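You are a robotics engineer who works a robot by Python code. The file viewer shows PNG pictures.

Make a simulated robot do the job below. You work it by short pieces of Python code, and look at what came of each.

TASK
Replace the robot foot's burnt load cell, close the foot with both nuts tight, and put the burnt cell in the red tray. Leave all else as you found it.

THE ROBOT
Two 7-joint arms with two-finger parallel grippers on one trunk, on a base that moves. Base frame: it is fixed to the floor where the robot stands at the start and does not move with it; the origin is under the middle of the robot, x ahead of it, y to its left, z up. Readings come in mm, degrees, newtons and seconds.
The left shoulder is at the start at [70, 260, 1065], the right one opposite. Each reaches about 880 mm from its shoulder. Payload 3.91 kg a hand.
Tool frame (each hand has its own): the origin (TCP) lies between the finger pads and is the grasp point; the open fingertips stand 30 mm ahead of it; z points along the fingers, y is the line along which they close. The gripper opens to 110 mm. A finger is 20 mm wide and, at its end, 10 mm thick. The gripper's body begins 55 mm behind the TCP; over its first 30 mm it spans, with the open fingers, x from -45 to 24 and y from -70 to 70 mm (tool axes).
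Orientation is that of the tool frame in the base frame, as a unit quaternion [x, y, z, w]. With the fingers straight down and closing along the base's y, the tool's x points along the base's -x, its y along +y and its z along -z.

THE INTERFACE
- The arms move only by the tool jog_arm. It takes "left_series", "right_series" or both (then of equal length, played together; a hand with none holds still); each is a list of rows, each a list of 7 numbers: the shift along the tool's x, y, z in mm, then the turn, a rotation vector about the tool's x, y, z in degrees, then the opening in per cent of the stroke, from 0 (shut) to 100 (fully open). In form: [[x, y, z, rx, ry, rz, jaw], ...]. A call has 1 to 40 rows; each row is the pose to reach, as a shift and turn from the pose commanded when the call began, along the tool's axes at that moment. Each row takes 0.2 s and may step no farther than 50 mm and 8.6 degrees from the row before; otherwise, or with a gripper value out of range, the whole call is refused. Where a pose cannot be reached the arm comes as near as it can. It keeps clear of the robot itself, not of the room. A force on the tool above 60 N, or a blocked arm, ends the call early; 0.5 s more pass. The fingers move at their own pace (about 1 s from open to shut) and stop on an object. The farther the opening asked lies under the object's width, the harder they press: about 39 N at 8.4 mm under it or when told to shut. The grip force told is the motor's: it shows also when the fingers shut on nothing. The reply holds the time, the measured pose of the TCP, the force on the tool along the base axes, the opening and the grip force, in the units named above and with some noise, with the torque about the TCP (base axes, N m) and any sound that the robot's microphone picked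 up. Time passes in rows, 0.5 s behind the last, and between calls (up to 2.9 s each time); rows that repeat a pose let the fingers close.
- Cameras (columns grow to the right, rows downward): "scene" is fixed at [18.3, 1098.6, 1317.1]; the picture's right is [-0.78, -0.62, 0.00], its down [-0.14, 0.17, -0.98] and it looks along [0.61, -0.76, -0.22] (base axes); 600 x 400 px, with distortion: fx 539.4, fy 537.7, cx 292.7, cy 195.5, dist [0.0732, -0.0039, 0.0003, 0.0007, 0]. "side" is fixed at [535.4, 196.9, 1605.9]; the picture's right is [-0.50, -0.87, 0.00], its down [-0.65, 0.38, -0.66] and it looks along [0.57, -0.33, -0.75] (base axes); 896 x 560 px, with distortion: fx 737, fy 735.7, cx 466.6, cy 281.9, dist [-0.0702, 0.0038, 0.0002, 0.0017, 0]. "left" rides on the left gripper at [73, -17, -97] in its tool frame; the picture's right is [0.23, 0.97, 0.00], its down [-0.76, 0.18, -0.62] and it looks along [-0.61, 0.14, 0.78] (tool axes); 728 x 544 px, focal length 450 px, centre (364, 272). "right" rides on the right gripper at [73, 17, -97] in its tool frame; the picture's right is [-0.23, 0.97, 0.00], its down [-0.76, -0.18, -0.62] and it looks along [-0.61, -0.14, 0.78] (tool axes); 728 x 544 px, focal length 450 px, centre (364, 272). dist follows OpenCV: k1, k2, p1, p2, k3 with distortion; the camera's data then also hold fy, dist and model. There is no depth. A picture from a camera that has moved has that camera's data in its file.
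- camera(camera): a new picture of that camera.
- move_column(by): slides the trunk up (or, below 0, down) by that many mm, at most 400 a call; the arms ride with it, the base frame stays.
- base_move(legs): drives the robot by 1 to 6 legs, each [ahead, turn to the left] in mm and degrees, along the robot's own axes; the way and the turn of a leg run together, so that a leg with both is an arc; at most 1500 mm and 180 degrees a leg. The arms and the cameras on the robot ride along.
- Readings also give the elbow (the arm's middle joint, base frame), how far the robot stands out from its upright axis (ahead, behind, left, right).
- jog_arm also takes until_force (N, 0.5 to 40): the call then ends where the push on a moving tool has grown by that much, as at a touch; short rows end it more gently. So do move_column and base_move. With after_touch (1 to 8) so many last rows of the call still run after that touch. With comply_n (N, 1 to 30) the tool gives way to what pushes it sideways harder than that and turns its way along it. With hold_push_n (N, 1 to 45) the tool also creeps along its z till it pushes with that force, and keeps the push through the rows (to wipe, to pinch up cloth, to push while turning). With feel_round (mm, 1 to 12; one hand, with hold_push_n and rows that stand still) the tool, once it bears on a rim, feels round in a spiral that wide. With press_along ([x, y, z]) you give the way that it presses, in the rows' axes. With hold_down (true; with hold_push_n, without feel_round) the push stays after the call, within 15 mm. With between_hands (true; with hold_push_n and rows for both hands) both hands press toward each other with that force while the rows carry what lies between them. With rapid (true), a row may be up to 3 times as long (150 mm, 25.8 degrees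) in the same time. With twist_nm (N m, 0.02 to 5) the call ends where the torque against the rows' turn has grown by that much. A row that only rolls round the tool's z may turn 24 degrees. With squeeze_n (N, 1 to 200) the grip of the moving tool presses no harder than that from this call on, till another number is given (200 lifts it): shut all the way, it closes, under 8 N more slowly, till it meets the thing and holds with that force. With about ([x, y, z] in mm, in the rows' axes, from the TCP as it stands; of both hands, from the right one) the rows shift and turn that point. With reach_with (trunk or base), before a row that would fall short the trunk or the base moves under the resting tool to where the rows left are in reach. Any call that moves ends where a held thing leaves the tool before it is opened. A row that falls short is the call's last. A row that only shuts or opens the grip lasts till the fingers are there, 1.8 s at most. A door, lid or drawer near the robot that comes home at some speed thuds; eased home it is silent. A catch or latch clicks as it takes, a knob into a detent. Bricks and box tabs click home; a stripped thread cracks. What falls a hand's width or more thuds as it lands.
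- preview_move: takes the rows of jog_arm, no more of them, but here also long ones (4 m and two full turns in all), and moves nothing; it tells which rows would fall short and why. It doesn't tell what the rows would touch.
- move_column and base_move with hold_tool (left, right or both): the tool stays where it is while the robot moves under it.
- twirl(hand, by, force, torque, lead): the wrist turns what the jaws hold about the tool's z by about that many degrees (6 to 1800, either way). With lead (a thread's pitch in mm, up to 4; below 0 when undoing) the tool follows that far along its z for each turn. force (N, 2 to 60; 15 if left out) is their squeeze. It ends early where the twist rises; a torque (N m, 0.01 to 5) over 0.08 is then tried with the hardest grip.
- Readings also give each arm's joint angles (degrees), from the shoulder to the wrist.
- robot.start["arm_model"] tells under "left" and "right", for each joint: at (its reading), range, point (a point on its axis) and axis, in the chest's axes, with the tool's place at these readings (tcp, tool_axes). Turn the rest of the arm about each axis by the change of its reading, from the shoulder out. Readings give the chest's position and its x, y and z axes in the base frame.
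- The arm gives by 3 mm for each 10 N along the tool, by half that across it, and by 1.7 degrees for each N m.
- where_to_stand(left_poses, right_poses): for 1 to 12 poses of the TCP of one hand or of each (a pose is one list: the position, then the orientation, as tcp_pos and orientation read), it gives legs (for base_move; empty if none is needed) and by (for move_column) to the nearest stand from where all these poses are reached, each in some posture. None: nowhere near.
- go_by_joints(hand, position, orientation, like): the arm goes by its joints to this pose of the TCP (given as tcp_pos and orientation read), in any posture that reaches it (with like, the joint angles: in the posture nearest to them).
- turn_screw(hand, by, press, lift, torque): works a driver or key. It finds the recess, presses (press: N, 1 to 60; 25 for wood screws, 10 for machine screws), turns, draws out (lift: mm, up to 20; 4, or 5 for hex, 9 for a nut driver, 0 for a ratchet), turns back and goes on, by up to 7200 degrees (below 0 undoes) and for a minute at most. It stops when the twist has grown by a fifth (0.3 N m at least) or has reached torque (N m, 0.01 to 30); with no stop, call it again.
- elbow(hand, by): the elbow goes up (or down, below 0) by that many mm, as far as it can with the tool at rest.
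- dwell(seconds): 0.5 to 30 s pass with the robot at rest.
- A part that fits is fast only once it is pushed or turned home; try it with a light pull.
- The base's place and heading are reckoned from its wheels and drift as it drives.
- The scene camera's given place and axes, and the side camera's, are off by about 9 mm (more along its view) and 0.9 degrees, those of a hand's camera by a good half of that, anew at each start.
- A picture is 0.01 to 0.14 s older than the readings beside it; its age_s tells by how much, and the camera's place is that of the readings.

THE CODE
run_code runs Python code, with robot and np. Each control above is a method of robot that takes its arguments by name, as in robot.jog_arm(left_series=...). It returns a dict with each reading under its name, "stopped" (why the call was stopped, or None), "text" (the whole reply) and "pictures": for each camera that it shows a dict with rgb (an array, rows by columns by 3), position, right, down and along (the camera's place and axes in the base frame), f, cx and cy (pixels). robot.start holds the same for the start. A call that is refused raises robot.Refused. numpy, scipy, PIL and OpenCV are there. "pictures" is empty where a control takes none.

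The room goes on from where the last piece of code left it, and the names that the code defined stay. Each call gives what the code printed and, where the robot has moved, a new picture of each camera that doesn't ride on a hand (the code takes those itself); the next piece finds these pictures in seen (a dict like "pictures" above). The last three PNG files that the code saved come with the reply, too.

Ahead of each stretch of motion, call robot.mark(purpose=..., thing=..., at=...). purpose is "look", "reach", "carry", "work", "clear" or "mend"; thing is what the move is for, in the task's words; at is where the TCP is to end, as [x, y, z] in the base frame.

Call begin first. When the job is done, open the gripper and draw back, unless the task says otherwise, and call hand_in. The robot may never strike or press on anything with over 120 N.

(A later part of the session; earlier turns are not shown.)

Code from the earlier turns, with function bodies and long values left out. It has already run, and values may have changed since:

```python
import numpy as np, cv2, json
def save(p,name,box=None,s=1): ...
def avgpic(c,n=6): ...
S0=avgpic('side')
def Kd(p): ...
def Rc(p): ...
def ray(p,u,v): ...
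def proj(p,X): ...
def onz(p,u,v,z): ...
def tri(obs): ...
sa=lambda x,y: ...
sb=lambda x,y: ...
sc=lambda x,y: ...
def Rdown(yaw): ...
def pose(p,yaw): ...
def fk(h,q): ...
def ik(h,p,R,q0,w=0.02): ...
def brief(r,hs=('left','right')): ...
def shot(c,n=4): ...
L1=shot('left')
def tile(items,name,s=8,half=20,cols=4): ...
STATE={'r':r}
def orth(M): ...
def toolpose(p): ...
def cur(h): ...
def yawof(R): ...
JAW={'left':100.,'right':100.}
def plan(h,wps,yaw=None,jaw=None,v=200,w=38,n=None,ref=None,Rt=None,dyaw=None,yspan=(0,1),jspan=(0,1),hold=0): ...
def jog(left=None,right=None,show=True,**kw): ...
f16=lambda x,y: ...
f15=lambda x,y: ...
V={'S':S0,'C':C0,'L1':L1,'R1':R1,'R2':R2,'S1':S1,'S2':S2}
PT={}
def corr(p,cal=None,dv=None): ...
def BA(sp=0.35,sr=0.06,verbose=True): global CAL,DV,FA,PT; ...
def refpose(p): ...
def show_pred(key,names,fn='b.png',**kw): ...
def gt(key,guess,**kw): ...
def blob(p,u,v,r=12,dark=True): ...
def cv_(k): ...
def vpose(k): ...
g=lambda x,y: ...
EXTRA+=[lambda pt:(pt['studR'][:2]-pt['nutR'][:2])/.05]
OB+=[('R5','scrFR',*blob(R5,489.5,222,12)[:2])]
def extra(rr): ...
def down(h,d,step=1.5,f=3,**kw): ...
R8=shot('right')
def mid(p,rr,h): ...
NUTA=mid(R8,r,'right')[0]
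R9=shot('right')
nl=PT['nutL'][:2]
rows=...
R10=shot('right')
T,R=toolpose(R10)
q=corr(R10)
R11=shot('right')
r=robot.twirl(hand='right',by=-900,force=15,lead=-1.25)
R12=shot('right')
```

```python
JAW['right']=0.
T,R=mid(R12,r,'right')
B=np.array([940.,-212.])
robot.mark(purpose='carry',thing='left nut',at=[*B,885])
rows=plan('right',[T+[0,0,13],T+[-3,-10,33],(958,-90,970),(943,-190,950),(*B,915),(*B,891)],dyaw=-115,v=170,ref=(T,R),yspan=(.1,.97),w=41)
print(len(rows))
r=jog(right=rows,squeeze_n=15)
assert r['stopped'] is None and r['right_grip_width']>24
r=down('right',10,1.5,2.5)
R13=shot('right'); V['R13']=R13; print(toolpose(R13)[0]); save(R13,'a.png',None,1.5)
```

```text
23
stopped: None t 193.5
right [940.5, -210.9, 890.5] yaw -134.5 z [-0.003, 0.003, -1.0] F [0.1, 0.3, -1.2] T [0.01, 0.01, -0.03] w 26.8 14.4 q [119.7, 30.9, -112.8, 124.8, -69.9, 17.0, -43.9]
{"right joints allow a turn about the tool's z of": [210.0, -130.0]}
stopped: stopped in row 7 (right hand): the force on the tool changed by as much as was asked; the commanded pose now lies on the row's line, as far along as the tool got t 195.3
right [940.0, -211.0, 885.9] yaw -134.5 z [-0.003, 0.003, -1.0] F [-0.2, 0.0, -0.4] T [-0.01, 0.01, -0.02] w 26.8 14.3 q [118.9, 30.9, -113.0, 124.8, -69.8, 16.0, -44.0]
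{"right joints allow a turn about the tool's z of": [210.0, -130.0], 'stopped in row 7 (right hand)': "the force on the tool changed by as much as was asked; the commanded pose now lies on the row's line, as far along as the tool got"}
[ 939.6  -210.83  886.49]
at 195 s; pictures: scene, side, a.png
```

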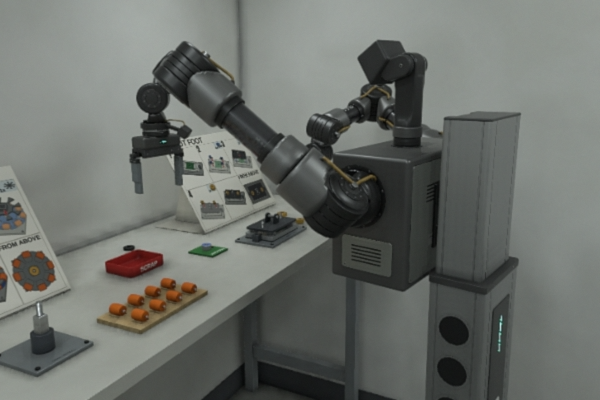

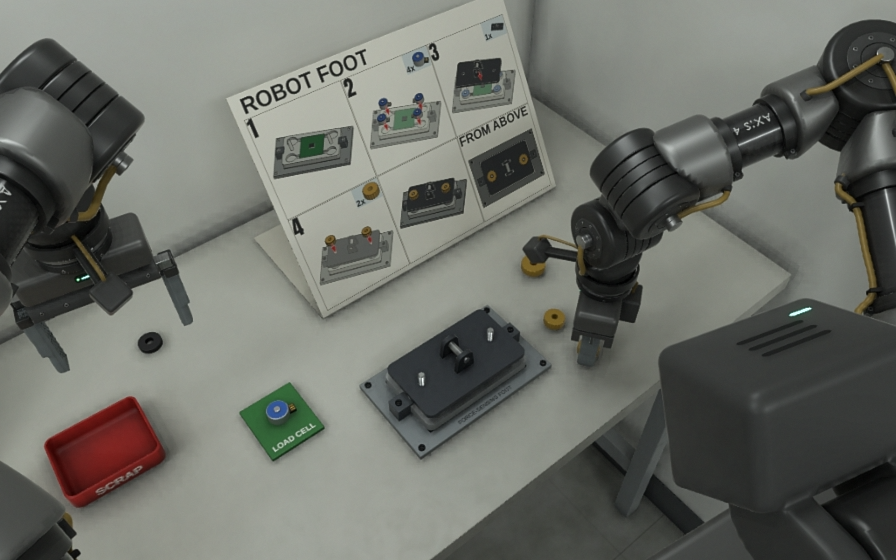

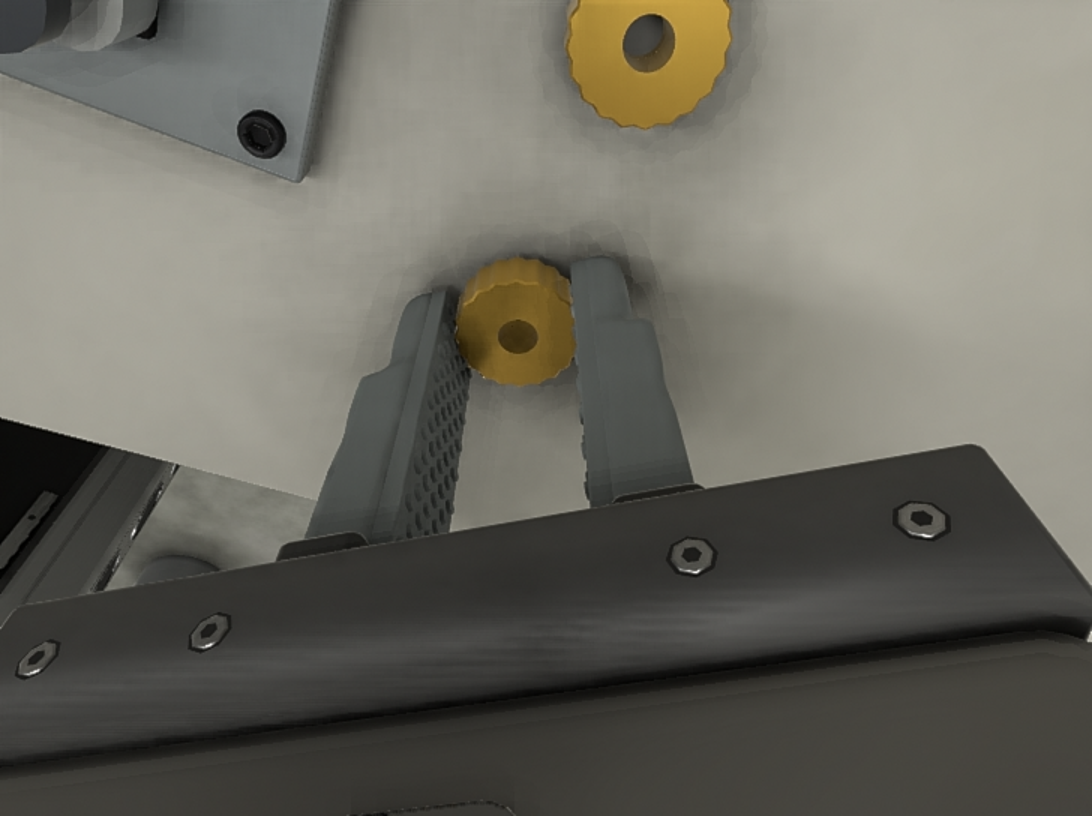

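```python
it=[(R10,*f15(1035,146)),(R10,*f15(737,173)),(R10,*f15(659,173)),(R10,*f15(780,124)),(R10,*f15(696,284)),(R10,*f15(803,243)),(R10,*f15(106,262)),
    (R11,*f15(149,463)),(R11,*f15(268,351)),(R11,*f15(951,208)),(R11,*f15(968,418)),(R11,*f15(346,300)),(S0,*sa(630,598)),(R11,*f15(97,441))]
tile(it,'a.png',s=7,half=17,cols=5)
for k,xy in (('R10',(274,119)),('R10',(474,431)),('R11',(648,225)),('R11',(718,345)),('R13',(261,133)),('R7',(231,85)),('R4',(706,24))): print(k,blob(V[k],*f15(*xy),r=20 if k in('R13','R7') else (15 if xy[1]<300 else 11)))
```

```text
R10 (182.7761662801107, 79.46494928995769, array([22.87, 26.33]))
R10 (316.19828033447266, 286.98952611287433, array([14.8 , 16.29]))
R11 (429.9977060953776, 150.68427022298178, array([20.7 , 27.53]))
R11 (478.5191129048665, 230.0106112162272, array([17.03, 17.87]))
R13 (174.16193389892578, 89.02130889892578, array([29.71, 34.46]))
R7 (153.4822680155436, 56.52761459350586, array([28.99, 34.86]))
R4 (470.4092547098796, 16.426361083984375, array([24.99, 28.64]))
at 195 s; pictures: a.png
```

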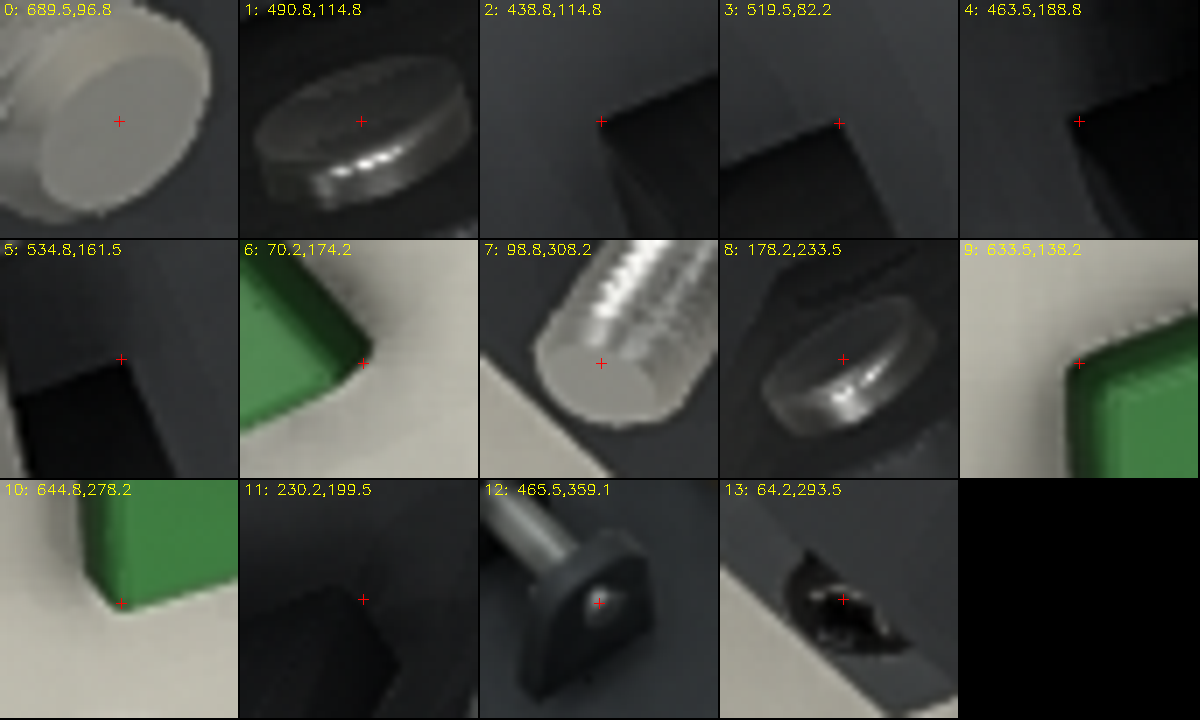

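```python
OB+=[('R10','studR',690,98.7),('R10','e1',519.3,82.4),('R10','e3',534.8,162),('R10','e5',438.5,115),('R10','e7',462.3,189),('R10','scrFL',182.8,79.5),('R10','scrNL',316.2,287),('R10','studL',345.75,225.25),('R10','nutL',346,223.25),
('R11','studR',98.8,311.2),('R11','studL',344.6,219.9),('R11','scrFL',478.5,230),('R11','blkL',432.1,149.8),('R11','matFR',647.8,279.5),
('R13','scrNR',174.2,89),('R7','scrNR',153.5,56.5),('R4','scrNR',470.4,16.4),('R7','spare',*f15(897.5,391.5)),
('S','scrFL',*sa(139,724)),('S','scrNL',*sa(409,1038)),('S','scrNR',*sa(1015,614)),('S','blkL',*sa(292,814)),('R11','pinN',176.7,233),('S','pinN',465.9,359.4),('R10','pinF',490.6,113.5),
('R13','nutA',*f15(649.5,43.3)),('R9','nutA',240+316/3-.5,120+321/3-.5)]
EXTRA+=[lambda pt:(pt['studL'][:2]-pt['nutL'][:2])/.05, lambda pt:np.array([pt['e5'][2]-pt['e1'][2],pt['e7'][2]-pt['e1'][2],pt['studL'][2]-pt['studR'][2],pt['pinF'][2]-pt['pinN'][2]])/.1,
 lambda pt:np.array([pt['scrFL'][2]-pt['scrFR'][2],pt['scrNL'][2]-pt['scrFR'][2],pt['scrNR'][2]-pt['scrFR'][2],pt['blkL'][2]-pt['blkR'][2]])/.15]
BA(sp=.6,sr=.1)
```

```text
cost 26.636493898272676 FA [ 9.67 30.02  0.68]
left [-0.5  -8.18  0.9   0.24 -0.41 -0.25] +- [0.72 0.74 0.69 0.28 0.25 0.12]
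right [ 3.11  6.21 -7.96  0.13  0.37  0.45] +- [0.48 0.37 0.57 0.15 0.12 0.08]
side [ 5.62  4.35  0.96  0.09  0.21 -1.06] +- [2.38 2.7  2.15 0.17 0.18 0.1 ]
L1 [ 0.02 -0.52  0.2  -0.03  0.01  0.02]
R1 [ 0.32  0.13  0.54  0.01 -0.04  0.03]
R10 [ 0.33  0.13  0.29  0.02 -0.01  0.01]
R11 [ 1.04  0.7  -0.42  0.   -0.    0.03]
R13 [ 0.83 -0.23 -0.38 -0.01 -0.01 -0.02]
R2 [-0.93  0.38  0.03  0.03  0.05 -0.03]
R3 [-0.5  -0.55  0.14 -0.04  0.01  0.01]
R4 [-0.81 -0.47 -0.34 -0.    0.01  0.01]
R5 [ 0.43 -0.26  0.01  0.01 -0.   -0.  ]
R7 [-0.85  0.8  -0.07  0.01  0.02 -0.01]
R9 [ 0.01 -0.   -0.    0.   -0.    0.  ]
blkL [972.02  36.96 880.01] [0.44 0.4  0.72]
blkR [1001.71 -132.5   880.02] [0.29 0.28 0.71]
cardR [1221.25 -351.45  856.29] [2.72 1.62 3.21]
cornFR [1064.4  -137.01  858.11] [0.51 0.38 1.11]
e1 [1005.65  -57.48  890.39] [0.31 0.31 0.67]
e2 [1000.27  -58.44  890.39] [0.35 0.4  0.68]
e3 [978.09 -62.2  890.39] [0.32 0.31 0.67]
e4 [972.67 -63.2  890.39] [0.35 0.39 0.68]
e5 [1001.38  -32.45  890.39] [0.36 0.34 0.68]
e7 [973.51 -37.32 890.39] [0.41 0.35 0.68]
matFL [1062.49  202.98  857.56] [1.14 0.69 2.03]
matFR [1074.41  135.62  858.21] [0.89 0.6  1.22]
nutA [1001.14 -200.6   863.77] [0.38 0.79 2.11]
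nutL [978.16   3.35 905.02] [0.33 0.33 0.63]
nutR [995.91 -99.04 905.02] [0.27 0.27 0.63]
pinF [1007.26  -43.86  913.14] [0.85 0.51 2.04]
pinN [966.65 -49.12 913.14] [1.07 1.11 2.04]
scrFL [1024.03   53.84  859.9 ] [0.4  0.4  0.71]
scrFR [1056.16 -130.97  859.91] [0.32 0.3  0.7 ]
scrNL [917.8   35.44 859.9 ] [0.48 0.45 0.71]
scrNR [ 950.15 -149.5   859.92] [0.34 0.3  0.7 ]
spare [1094.58 -227.69  865.71] [0.62 0.55 1.05]
studL [978.16   3.35 906.22] [0.33 0.33 0.61]
studR [995.91 -99.04 906.21] [0.27 0.26 0.61]
washer [1206.92  270.45  872.25] [6.74 1.13 8.03]
at 195 s; pictures: none, as the robot has not moved
```

```python
NUTB=mid(R13,r,'right')[0]; print(NUTB)
robot.mark(purpose='clear',thing='left nut',at=list(NUTB))
r=jog(right=[[0,0,0,0,0,0,39/1.1]],show=False)
R14=shot('right'); V['R14']=R14; save(R14,'b.png',(240,120,480,300),3)
T,R=mid(R14,r,'right'); T=(T+NUTB)/2
FC=(PT['studL']+PT['studR'])/2; FY=np.degrees(np.arctan2(*(-(PT['studL']-PT['studR'])[:2]*[1,-1]))); print(FC,FY)
robot.mark(purpose='reach',thing='top plate',at=[*FC[:2],924])
rows=plan('right',[T+[0,0,25],(945,-195,950),(970,-110,975),(985,-55,968),(*FC[:2],950),(*FC[:2],924.5)],dyaw=(90+FY)-(yawof(R)+360),jaw=54,v=170,ref=(T,R),yspan=(.03,.85),jspan=(.2,.6),w=41)
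print(len(rows))
r=jog(right=rows)
R15=shot('right'); V['R15']=R15; print(toolpose(R15)[0]); save(R15,'a.png',None,1.5)
```

```text
[ 939.8  -210.92  886.19]
[987.03 -47.84 906.22] 9.830581211299082
27
stopped: None t 201.7
right [987.4, -47.8, 923.4] yaw 100.0 z [0.002, -0.007, -1.0] F [-0.2, -0.5, 0.7] T [0.01, -0.02, -0.04] w 53.5 0.1 q [119.9, 5.8, -109.1, 100.9, -68.9, 26.2, 84.8]
{"right joints allow a turn about the tool's z of": [90.0, -270.0]}
[985.98 -48.36 924.22]
at 202 s; pictures: scene, side, b.png, a.png
```

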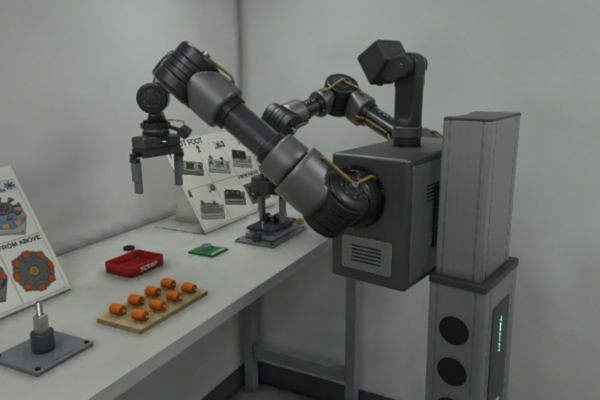

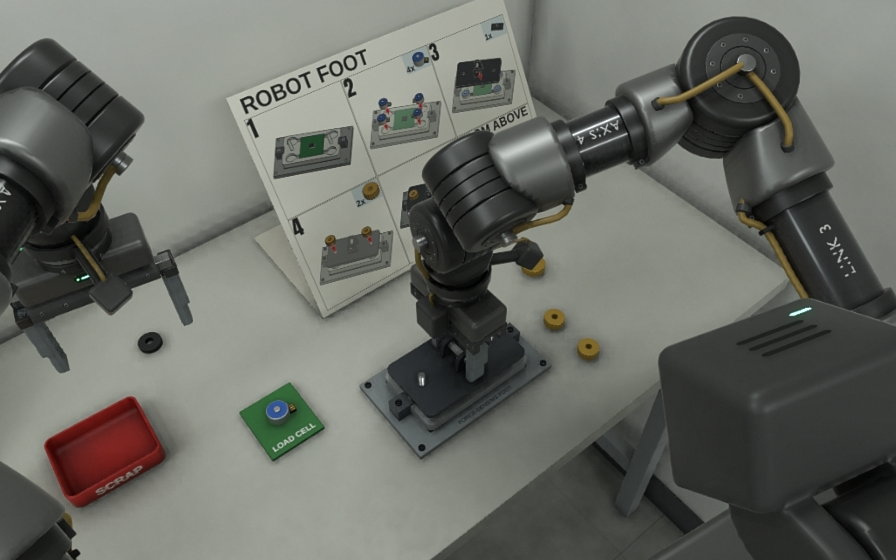

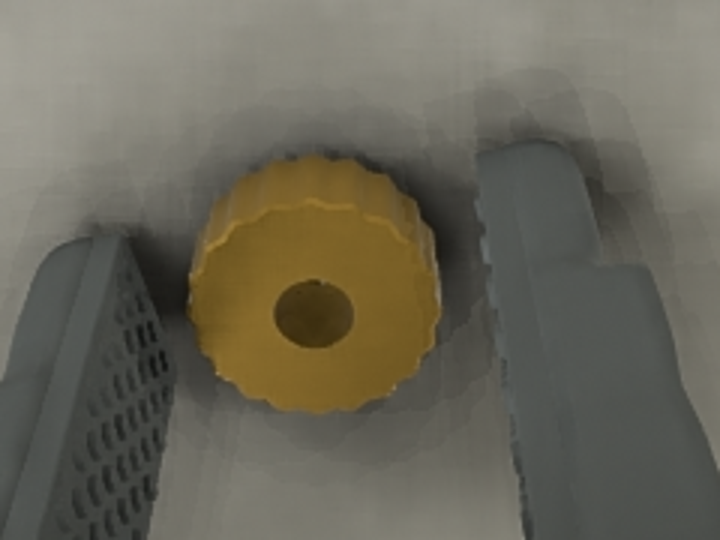

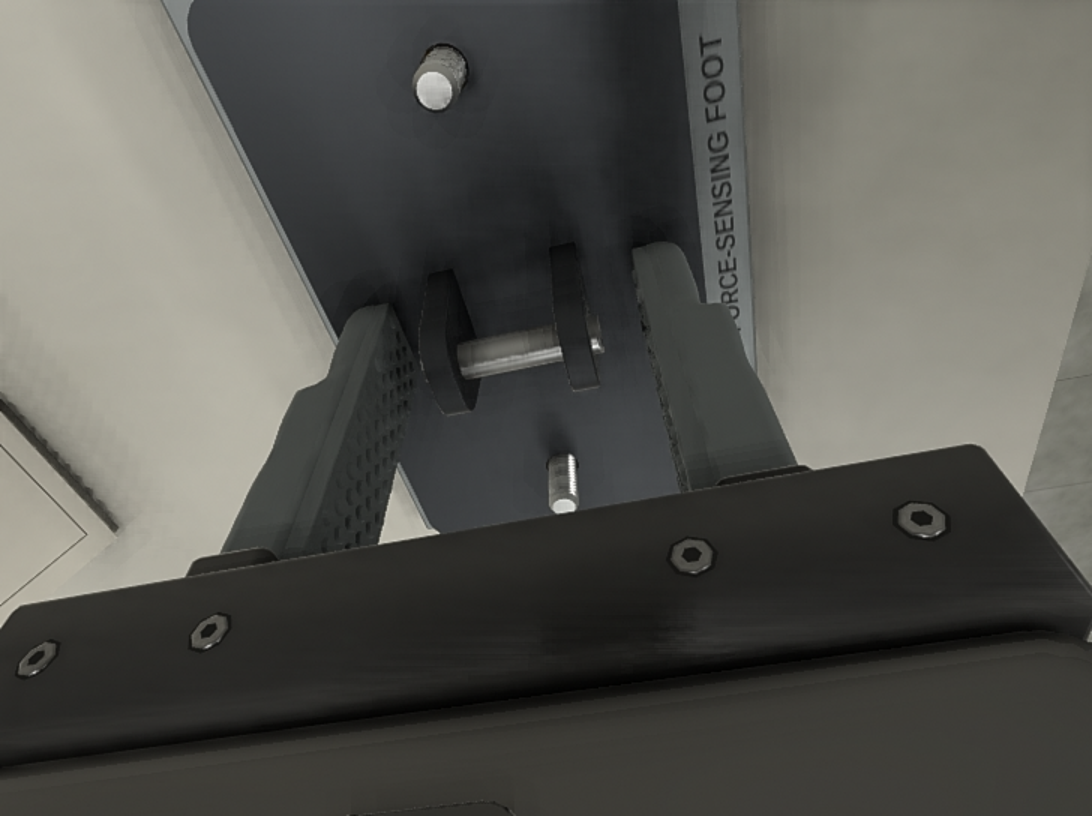

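```python
r=jog(right=[[0,0,0,0,0,0,0]],squeeze_n=35)
R16=shot('right'); V['R16']=R16; print(toolpose(R16)[0]); save(R16,'a.png',None,1.5)
PLATE_r=r
```

```text
stopped: None t 202.7
right [987.7, -47.8, 922.9] yaw 100.0 z [0.001, -0.008, -1.0] F [-0.6, 0.4, -0.3] T [-0.01, 0.0, 0.0] w 37.7 34.4 q [119.8, 5.7, -109.2, 100.7, -68.9, 26.2, 84.7]
{'left_mean force': [-0.22, -0.19, -0.04], 'right_mean force': [-0.08, -0.14, -0.25], "right joints allow a turn about the tool's z of": [90.0, -270.0]}
[986.31 -48.37 923.81]
at 203 s; pictures: scene, side, a.png
```

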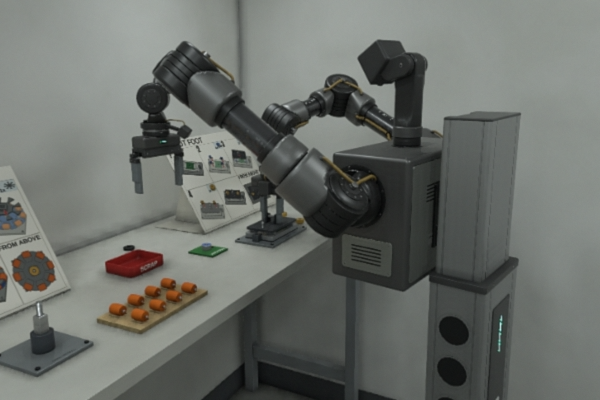

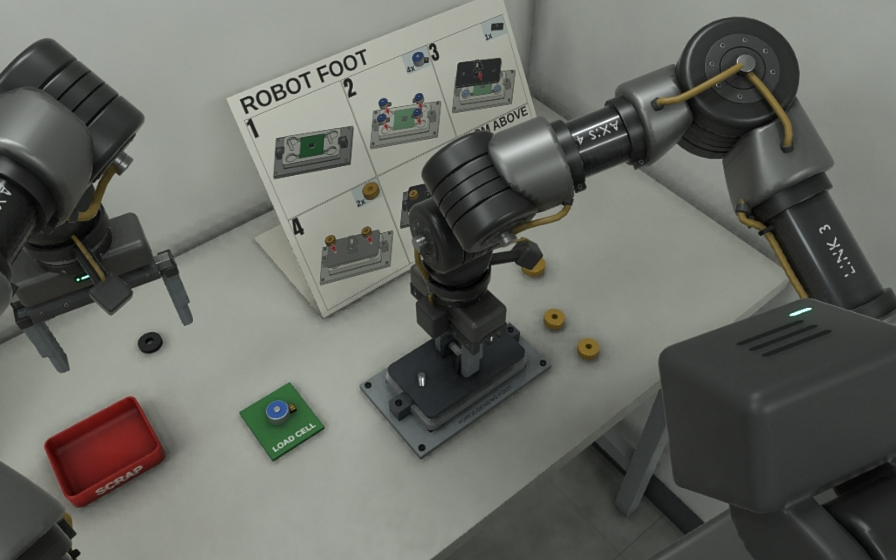

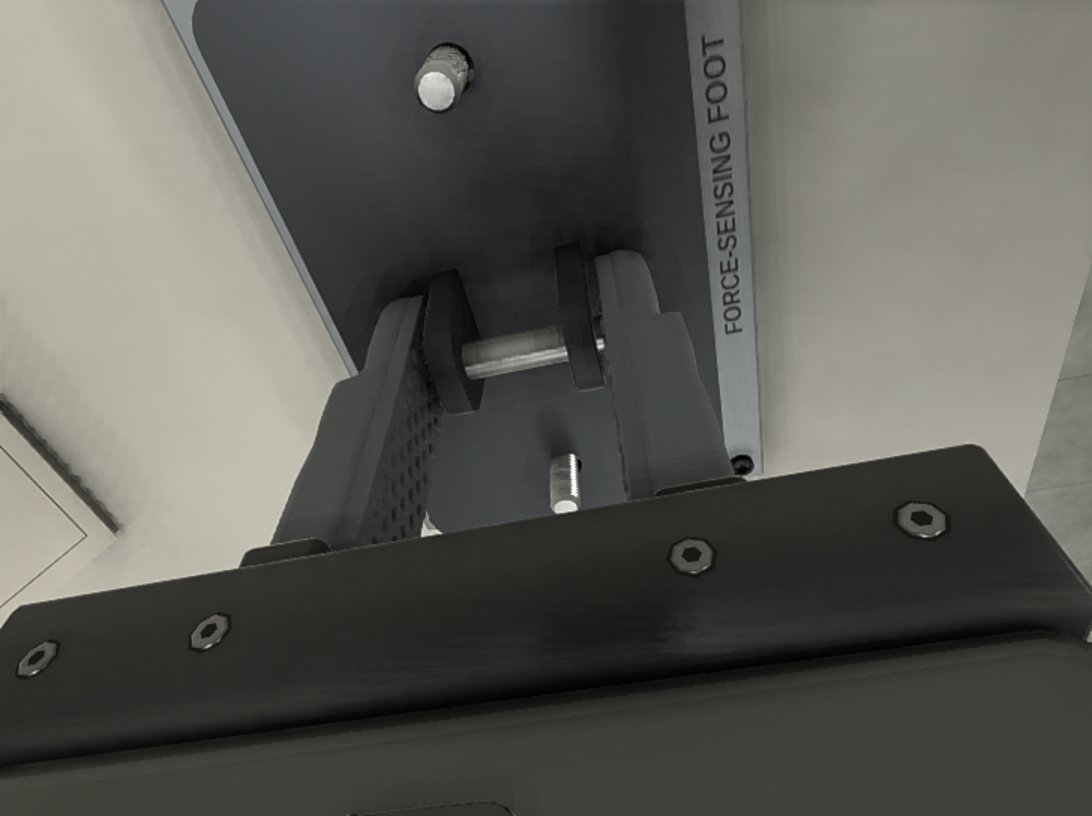

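```python
print(onz(corr(S0),790,274,850),onz(corr(S0),535,98,850))
T,R=mid(R16,r,'right'); PLATE_T,PLATE_R=T.copy(),R.copy()
robot.mark(purpose='carry',thing='top plate',at=[1010,-260,980])
rows=plan('right',[T+[0,0,15],T+[0,0,34],T+[2,-18,52],(1010,-260,980)],v=110,ref=(T,R))
print(len(rows),np.array(rows)[:8,:3])
r=jog(right=rows,squeeze_n=35); print(r['right_elbow'],r['stands out'])
R17=shot('right'); V['R17']=R17; save(R17,'a.png',None,1.5)
S3=avgpic('side'); S3['cam']='side'; V['S3']=S3; save(S3,'b.png',(350,290,560,470),6)
```

```text
[ 912.85 -545.06  850.  ] [1440.7  -456.81  850.  ]
17 [[  0.01   0.    -2.2 ]
 [  0.04   0.01  -8.79]
 [  0.1    0.03 -19.79]
 [  0.27   0.05 -35.17]
 [ 12.56   0.84 -49.85]
 [ 33.01   2.14 -52.85]
 [ 53.87   3.49 -53.88]
 [ 74.75   4.84 -54.61]]
stopped: None t 206.5
right [1009.7, -260.1, 978.8] yaw 100.0 z [0.0, -0.006, -1.0] F [-0.5, -0.4, -2.1] T [-0.01, 0.0, 0.01] w 37.7 33.8 q [132.2, 30.2, -122.8, 105.7, -71.7, 31.7, 60.0]
{"right joints allow a turn about the tool's z of": [110.0, -230.0]}
[835.0, -428.8, 1281.1] [623.0, 284.0, 457.0, 506.0]
at 206 s; pictures: scene, side, a.png, b.png
```

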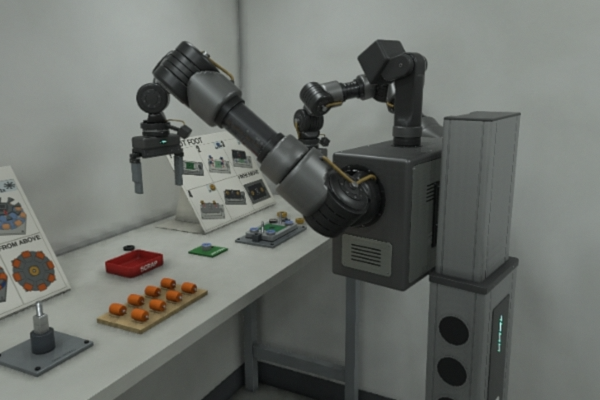

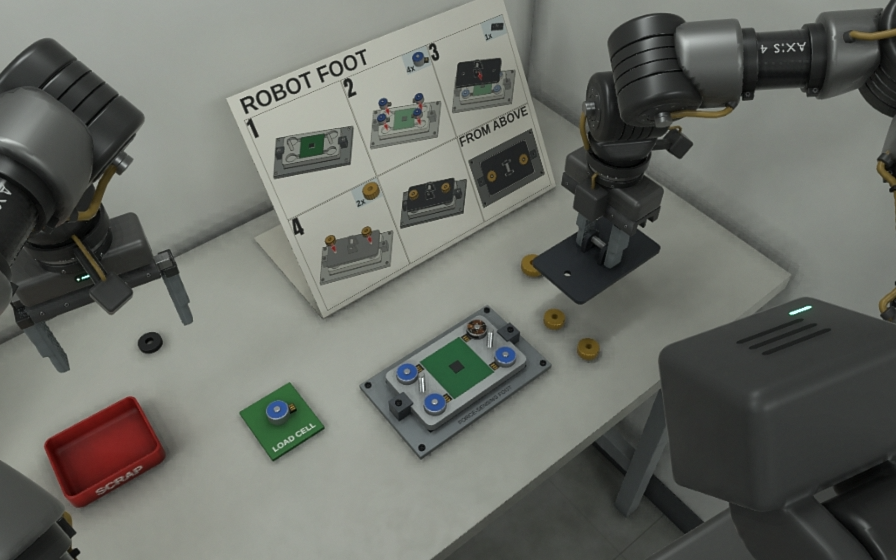

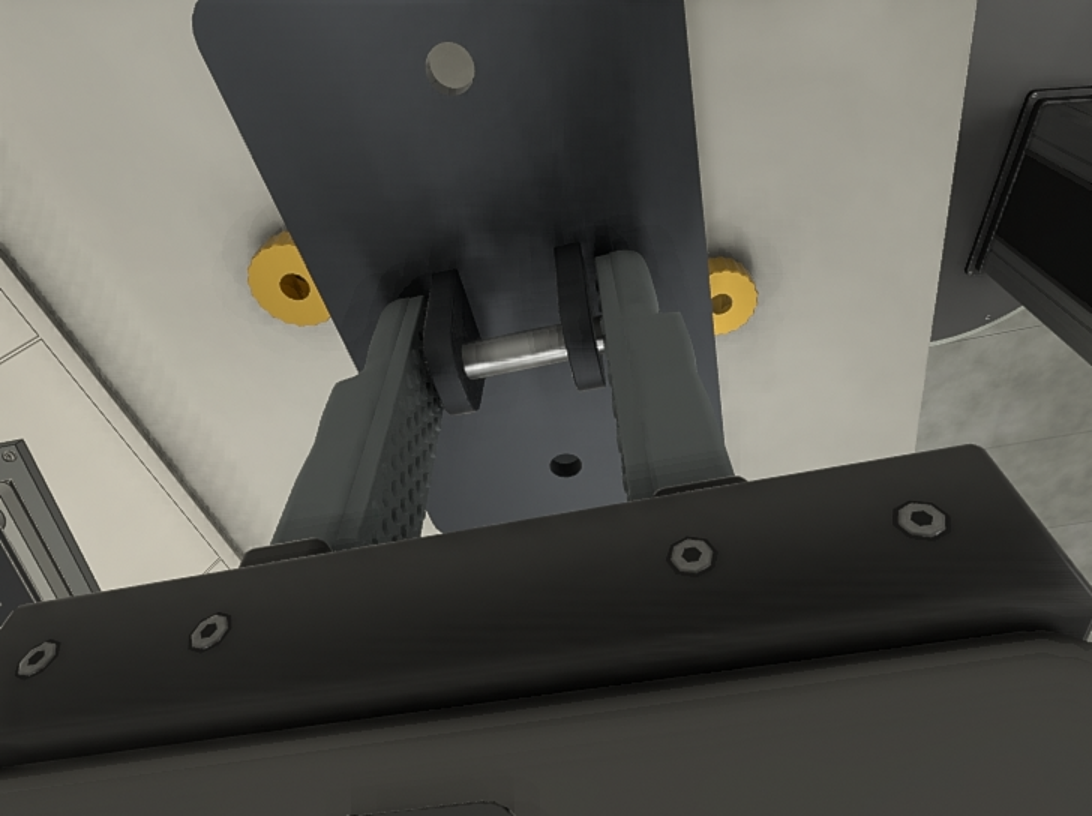

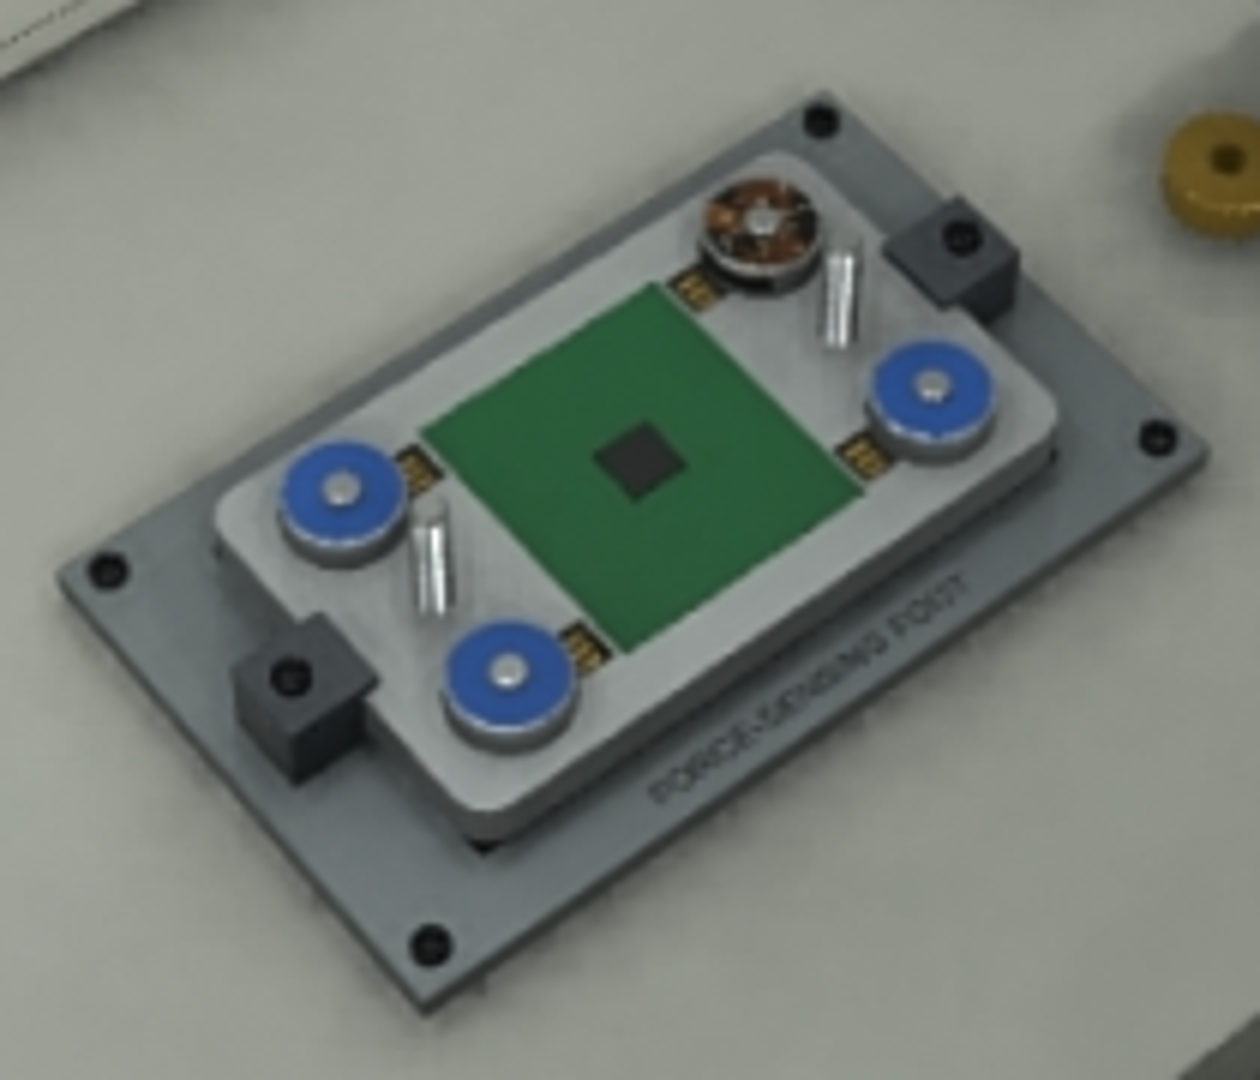

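```python
q=corr(S3); s6=lambda x,y:(350+x/6-.5,290+y/6-.5)
eu=np.array([np.cos(np.radians(FY)),np.sin(np.radians(FY)),0]); ev=np.array([-eu[1],eu[0],0])
def foot(X): d=np.array(X)-FC; return np.array([d@eu,d@ev,X[2]])
def unfoot(u,v,z): X=FC+u*eu+v*ev; X[2]=z; return X
for z in (883,886):
  print(z)
  for k,xy in {'burnt':(762,218),'NR':(932,384),'FL':(342,487),'NL':(508,670)}.items(): print(k,foot(onz(q,*s6(*xy),z)))
for z in (872,875):
  print(z)
  for k,xy in {'pcbFR':(654,281),'pcbNR':(866,492),'pcbFL':(419,432),'pcbNL':(630,655),'tabB':(697,289),'tabNR':(866,457),'sole1':(214,515),'sole2':(480,812),'sole3':(1057,415)}.items(): print(k,foot(onz(q,*s6(*xy),z)))
for k,xy in {'b1':(884,243),'b2':(957,197),'b3':(1020,256),'b4':(945,305)}.items(): print(k,foot(onz(q,*s6(*xy),878)))
X,e=tri([(cv_('R11'),*f15(1033,325)),(corr(S0),*sc(576,374))]);print('tab',X,e)
for z in (868,872,876): print(z,onz(corr(S0),*sc(455,392),z),onz(corr(S0),*sc(456,399),z-2))
print(onz(corr(S0),*sc(551,352),X[2]),onz(corr(S0),*sc(586,343),X[2]),onz(corr(S0),*sc(608,394),X[2]))
save(R11,'a.png',(620,120,728,300),6)
for k,uv in {'tray1':(46,442),'tray2':(134,398),'tray3':(165,452),'tray4':(76,503)}.items(): print(k,onz(corr(S0),*uv,882))
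print(tri([(cv_('L1'),*f15(606,268)),(corr(S0),134,398)]),tri([(cv_('L1'),*f15(832,284)),(corr(S0),45,440)]))
```

```text
883
burnt [ 27.71 -54.44 883.  ]
NR [-26.33 -54.1  883.  ]
FL [ 27.4   53.63 883.  ]
NL [-26.6   53.82 883.  ]
886
burnt [ 25.95 -52.88 886.  ]
NR [-27.87 -52.54 886.  ]
FL [ 25.64  54.74 886.  ]
NL [-28.14  54.93 886.  ]
872
pcbFR [ 35.34 -31.9  872.  ]
pcbNR [-32.56 -31.87 872.  ]
pcbFL [ 35.03  29.39 872.  ]
pcbNL [-33.06  29.08 872.  ]
tabB [ 28.15 -37.59 872.  ]
tabNR [-26.07 -37.43 872.  ]
sole1 [ 44.26  73.54 872.  ]
sole2 [-42.71  73.18 872.  ]
sole3 [-42.45 -74.59 872.  ]
875
pcbFR [ 33.58 -30.46 875.  ]
pcbNR [-34.05 -30.43 875.  ]
pcbFL [ 33.27  30.59 875.  ]
pcbNL [-34.55  30.28 875.  ]
tabB [ 26.41 -36.12 875.  ]
tabNR [-27.59 -35.96 875.  ]
sole1 [ 42.46  74.56 875.  ]
sole2 [-44.15  74.2  875.  ]
sole3 [-43.9  -72.98 875.  ]
b1 [  9.73 -72.69 878.  ]
b2 [  9.44 -92.68 878.  ]
b3 [-10.48 -92.59 878.  ]
b4 [-10.33 -71.99 878.  ]
tab [1037.04  145.6   862.21] [0.4, 0.4]
868 [1039.12  162.64  868.  ] [1039.27  162.81  866.  ]
872 [1036.43  162.84  872.  ] [1036.58  163.02  870.  ]
876 [1033.73  163.05  876.  ] [1033.89  163.23  874.  ]
[1042.79  147.45  862.21] [1041.8   142.34  862.21] [1031.99  142.62  862.21]
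tray1 [1110.94  408.29  882.  ]
tray2 [1122.07  305.54  882.  ]
tray3 [1035.14  291.32  882.  ]
tray4 [1020.03  391.67  882.  ]
(array([1136.42,  308.68,  864.36]), [0.6, 0.6]) (array([1111.69,  407.81,  884.55]), [0.4, 0.4])
at 206 s; pictures: a.png
```

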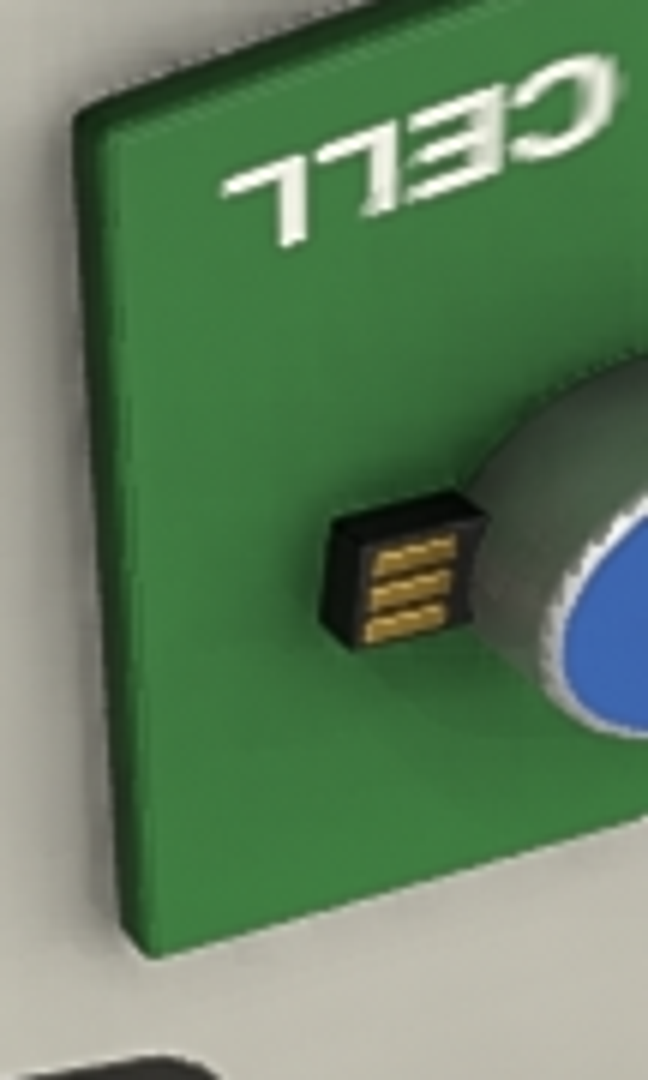

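```python
BC=unfoot(27,-54,884); print(BC)
T,R=mid(L1,r,'left'); print(T)
yb=FY-180
for tgt,dy in (((*BC[:2],905),yb),((1036.4,163,893),2)):
    print(robot.preview_move(left_series=plan('left',[tgt],dyaw=dy,jaw=40,ref=(T,R)))['text'])
rows=plan('left',[(1045,100,1030),(1026,-70,985),(*BC[:2],955)],dyaw=yb-yawof(R),jaw=40,ref=(T,R),w=42,yspan=(0,.97))
print(len(rows),robot.preview_move(left_series=rows)['text'])
```

```text
[1022.86  -96.44  884.  ]
[1070.69  275.88 1065.39]
every row is in reach
every row is in reach
30 every row is in reach
at 206 s; pictures: scene, side
```

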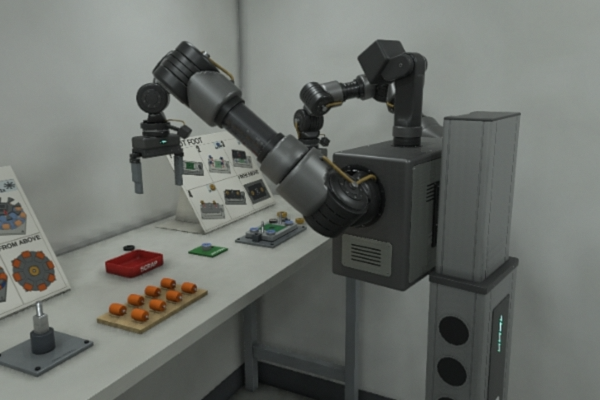

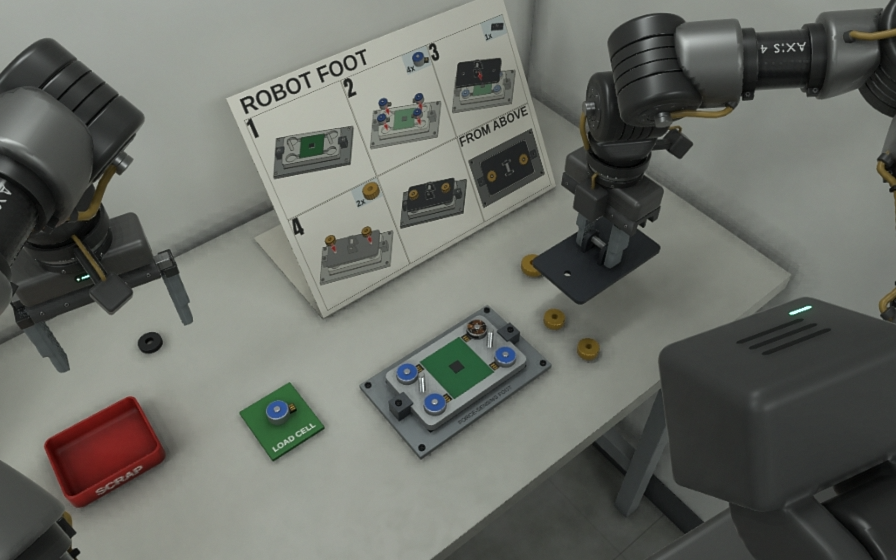

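```python
robot.mark(purpose='reach',thing='burnt load cell',at=[*BC[:2],955])
r=jog(left=rows); brief(r,['right'])
L2=shot('left'); V['L2']=L2; print(toolpose(L2)[0]); save(L2,'a.png',None,1.6)
```

```text
stopped: None t 213.6
left [1023.3, -97.4, 956.9] yaw -170.0 z [0.002, -0.002, -1.0] F [0.5, -0.2, 0.9] T [0.01, -0.01, 0.02] w 40.0 0.1 q [125.5, -19.2, -120.7, 68.1, -60.8, 46.3, 10.5]
{"left joints allow a turn about the tool's z of": [0.0, -170.0]}
stopped: None t 213.6
right [1009.6, -262.4, 978.6] yaw 100.0 z [0.0, -0.006, -1.0] F [0.6, 0.4, -2.5] T [-0.01, -0.01, 0.0] w 37.7 33.6 q [132.3, 30.3, -122.9, 105.7, -71.7, 31.7, 59.9]
[1023.2   -96.23  955.14]
at 214 s; pictures: scene, side, a.png
```

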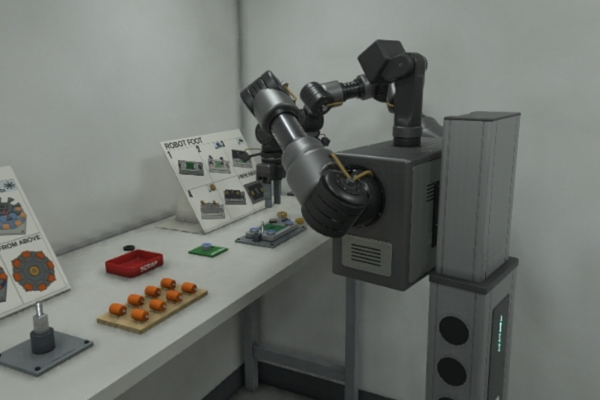

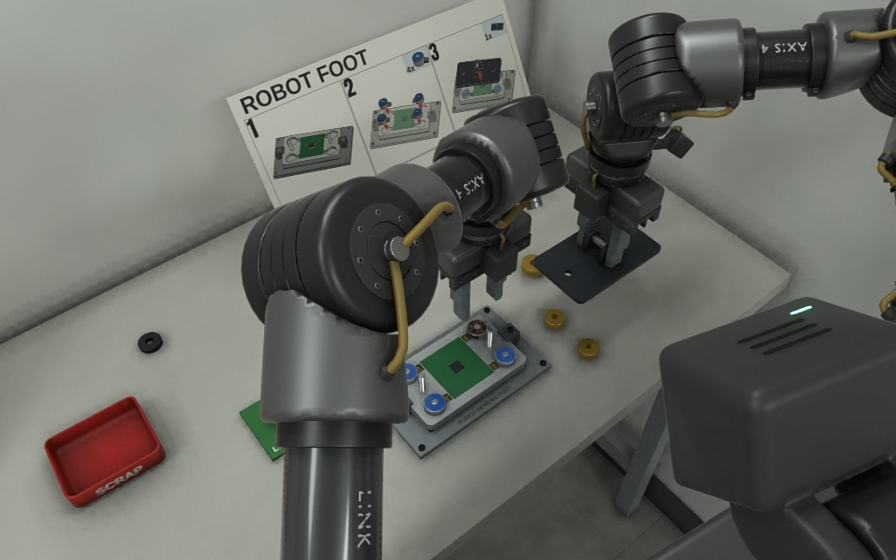

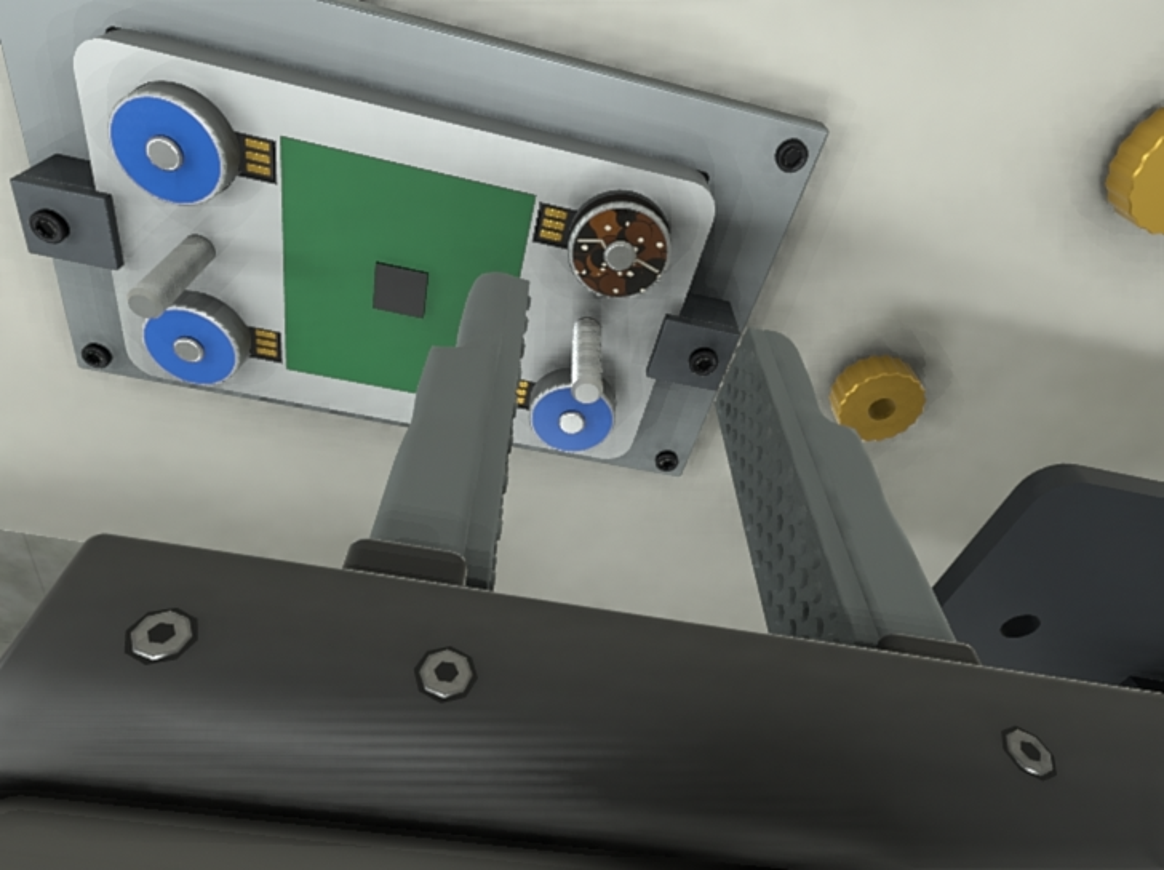

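```python
G={'scrFR':(791,155),'scrNR':(666,461),'scrNL':(95,355),'blkL':(48,226),'blkR':(702,361),'studR':(588,392),'studL':(142,303),'cB':(619,256),'cNR':(571,423),'cFL':(163,153),'cNL':(187,350),
'pcbFR':(534,195),'pcbFL':(281,136),'pcbNL':(286,369),'nutA':(881,408),'f1':(529,281),'f2':(748,328),'f3':(718,402)}
q=corr(L2)
for n in G:
    if n in PT: print(n,np.round(f16(*G[n]),1),proj(q,PT[n]))
tile([(L2,*f16(*G[n])) for n in G],'a.png',s=7,half=14,cols=6)
save(L2,'b.png',(310,90,460,260),7)
```

```text
scrFR [493.9  96.4] [494.91  98.99]
scrNR [415.8 287.6] [417.46 290.45]
scrNL [ 58.9 221.4] [ 59.77 224.93]
blkL [ 29.5 140.8] [ 29.09 144.57]
blkR [438.2 225.1] [440.28 228.42]
studR [367.  244.5] [366.83 247.81]
studL [ 88.2 188.9] [ 87.75 193.44]
nutA [550.1 254.5] [552.03 256.1 ]
at 214 s; pictures: a.png, b.png
```

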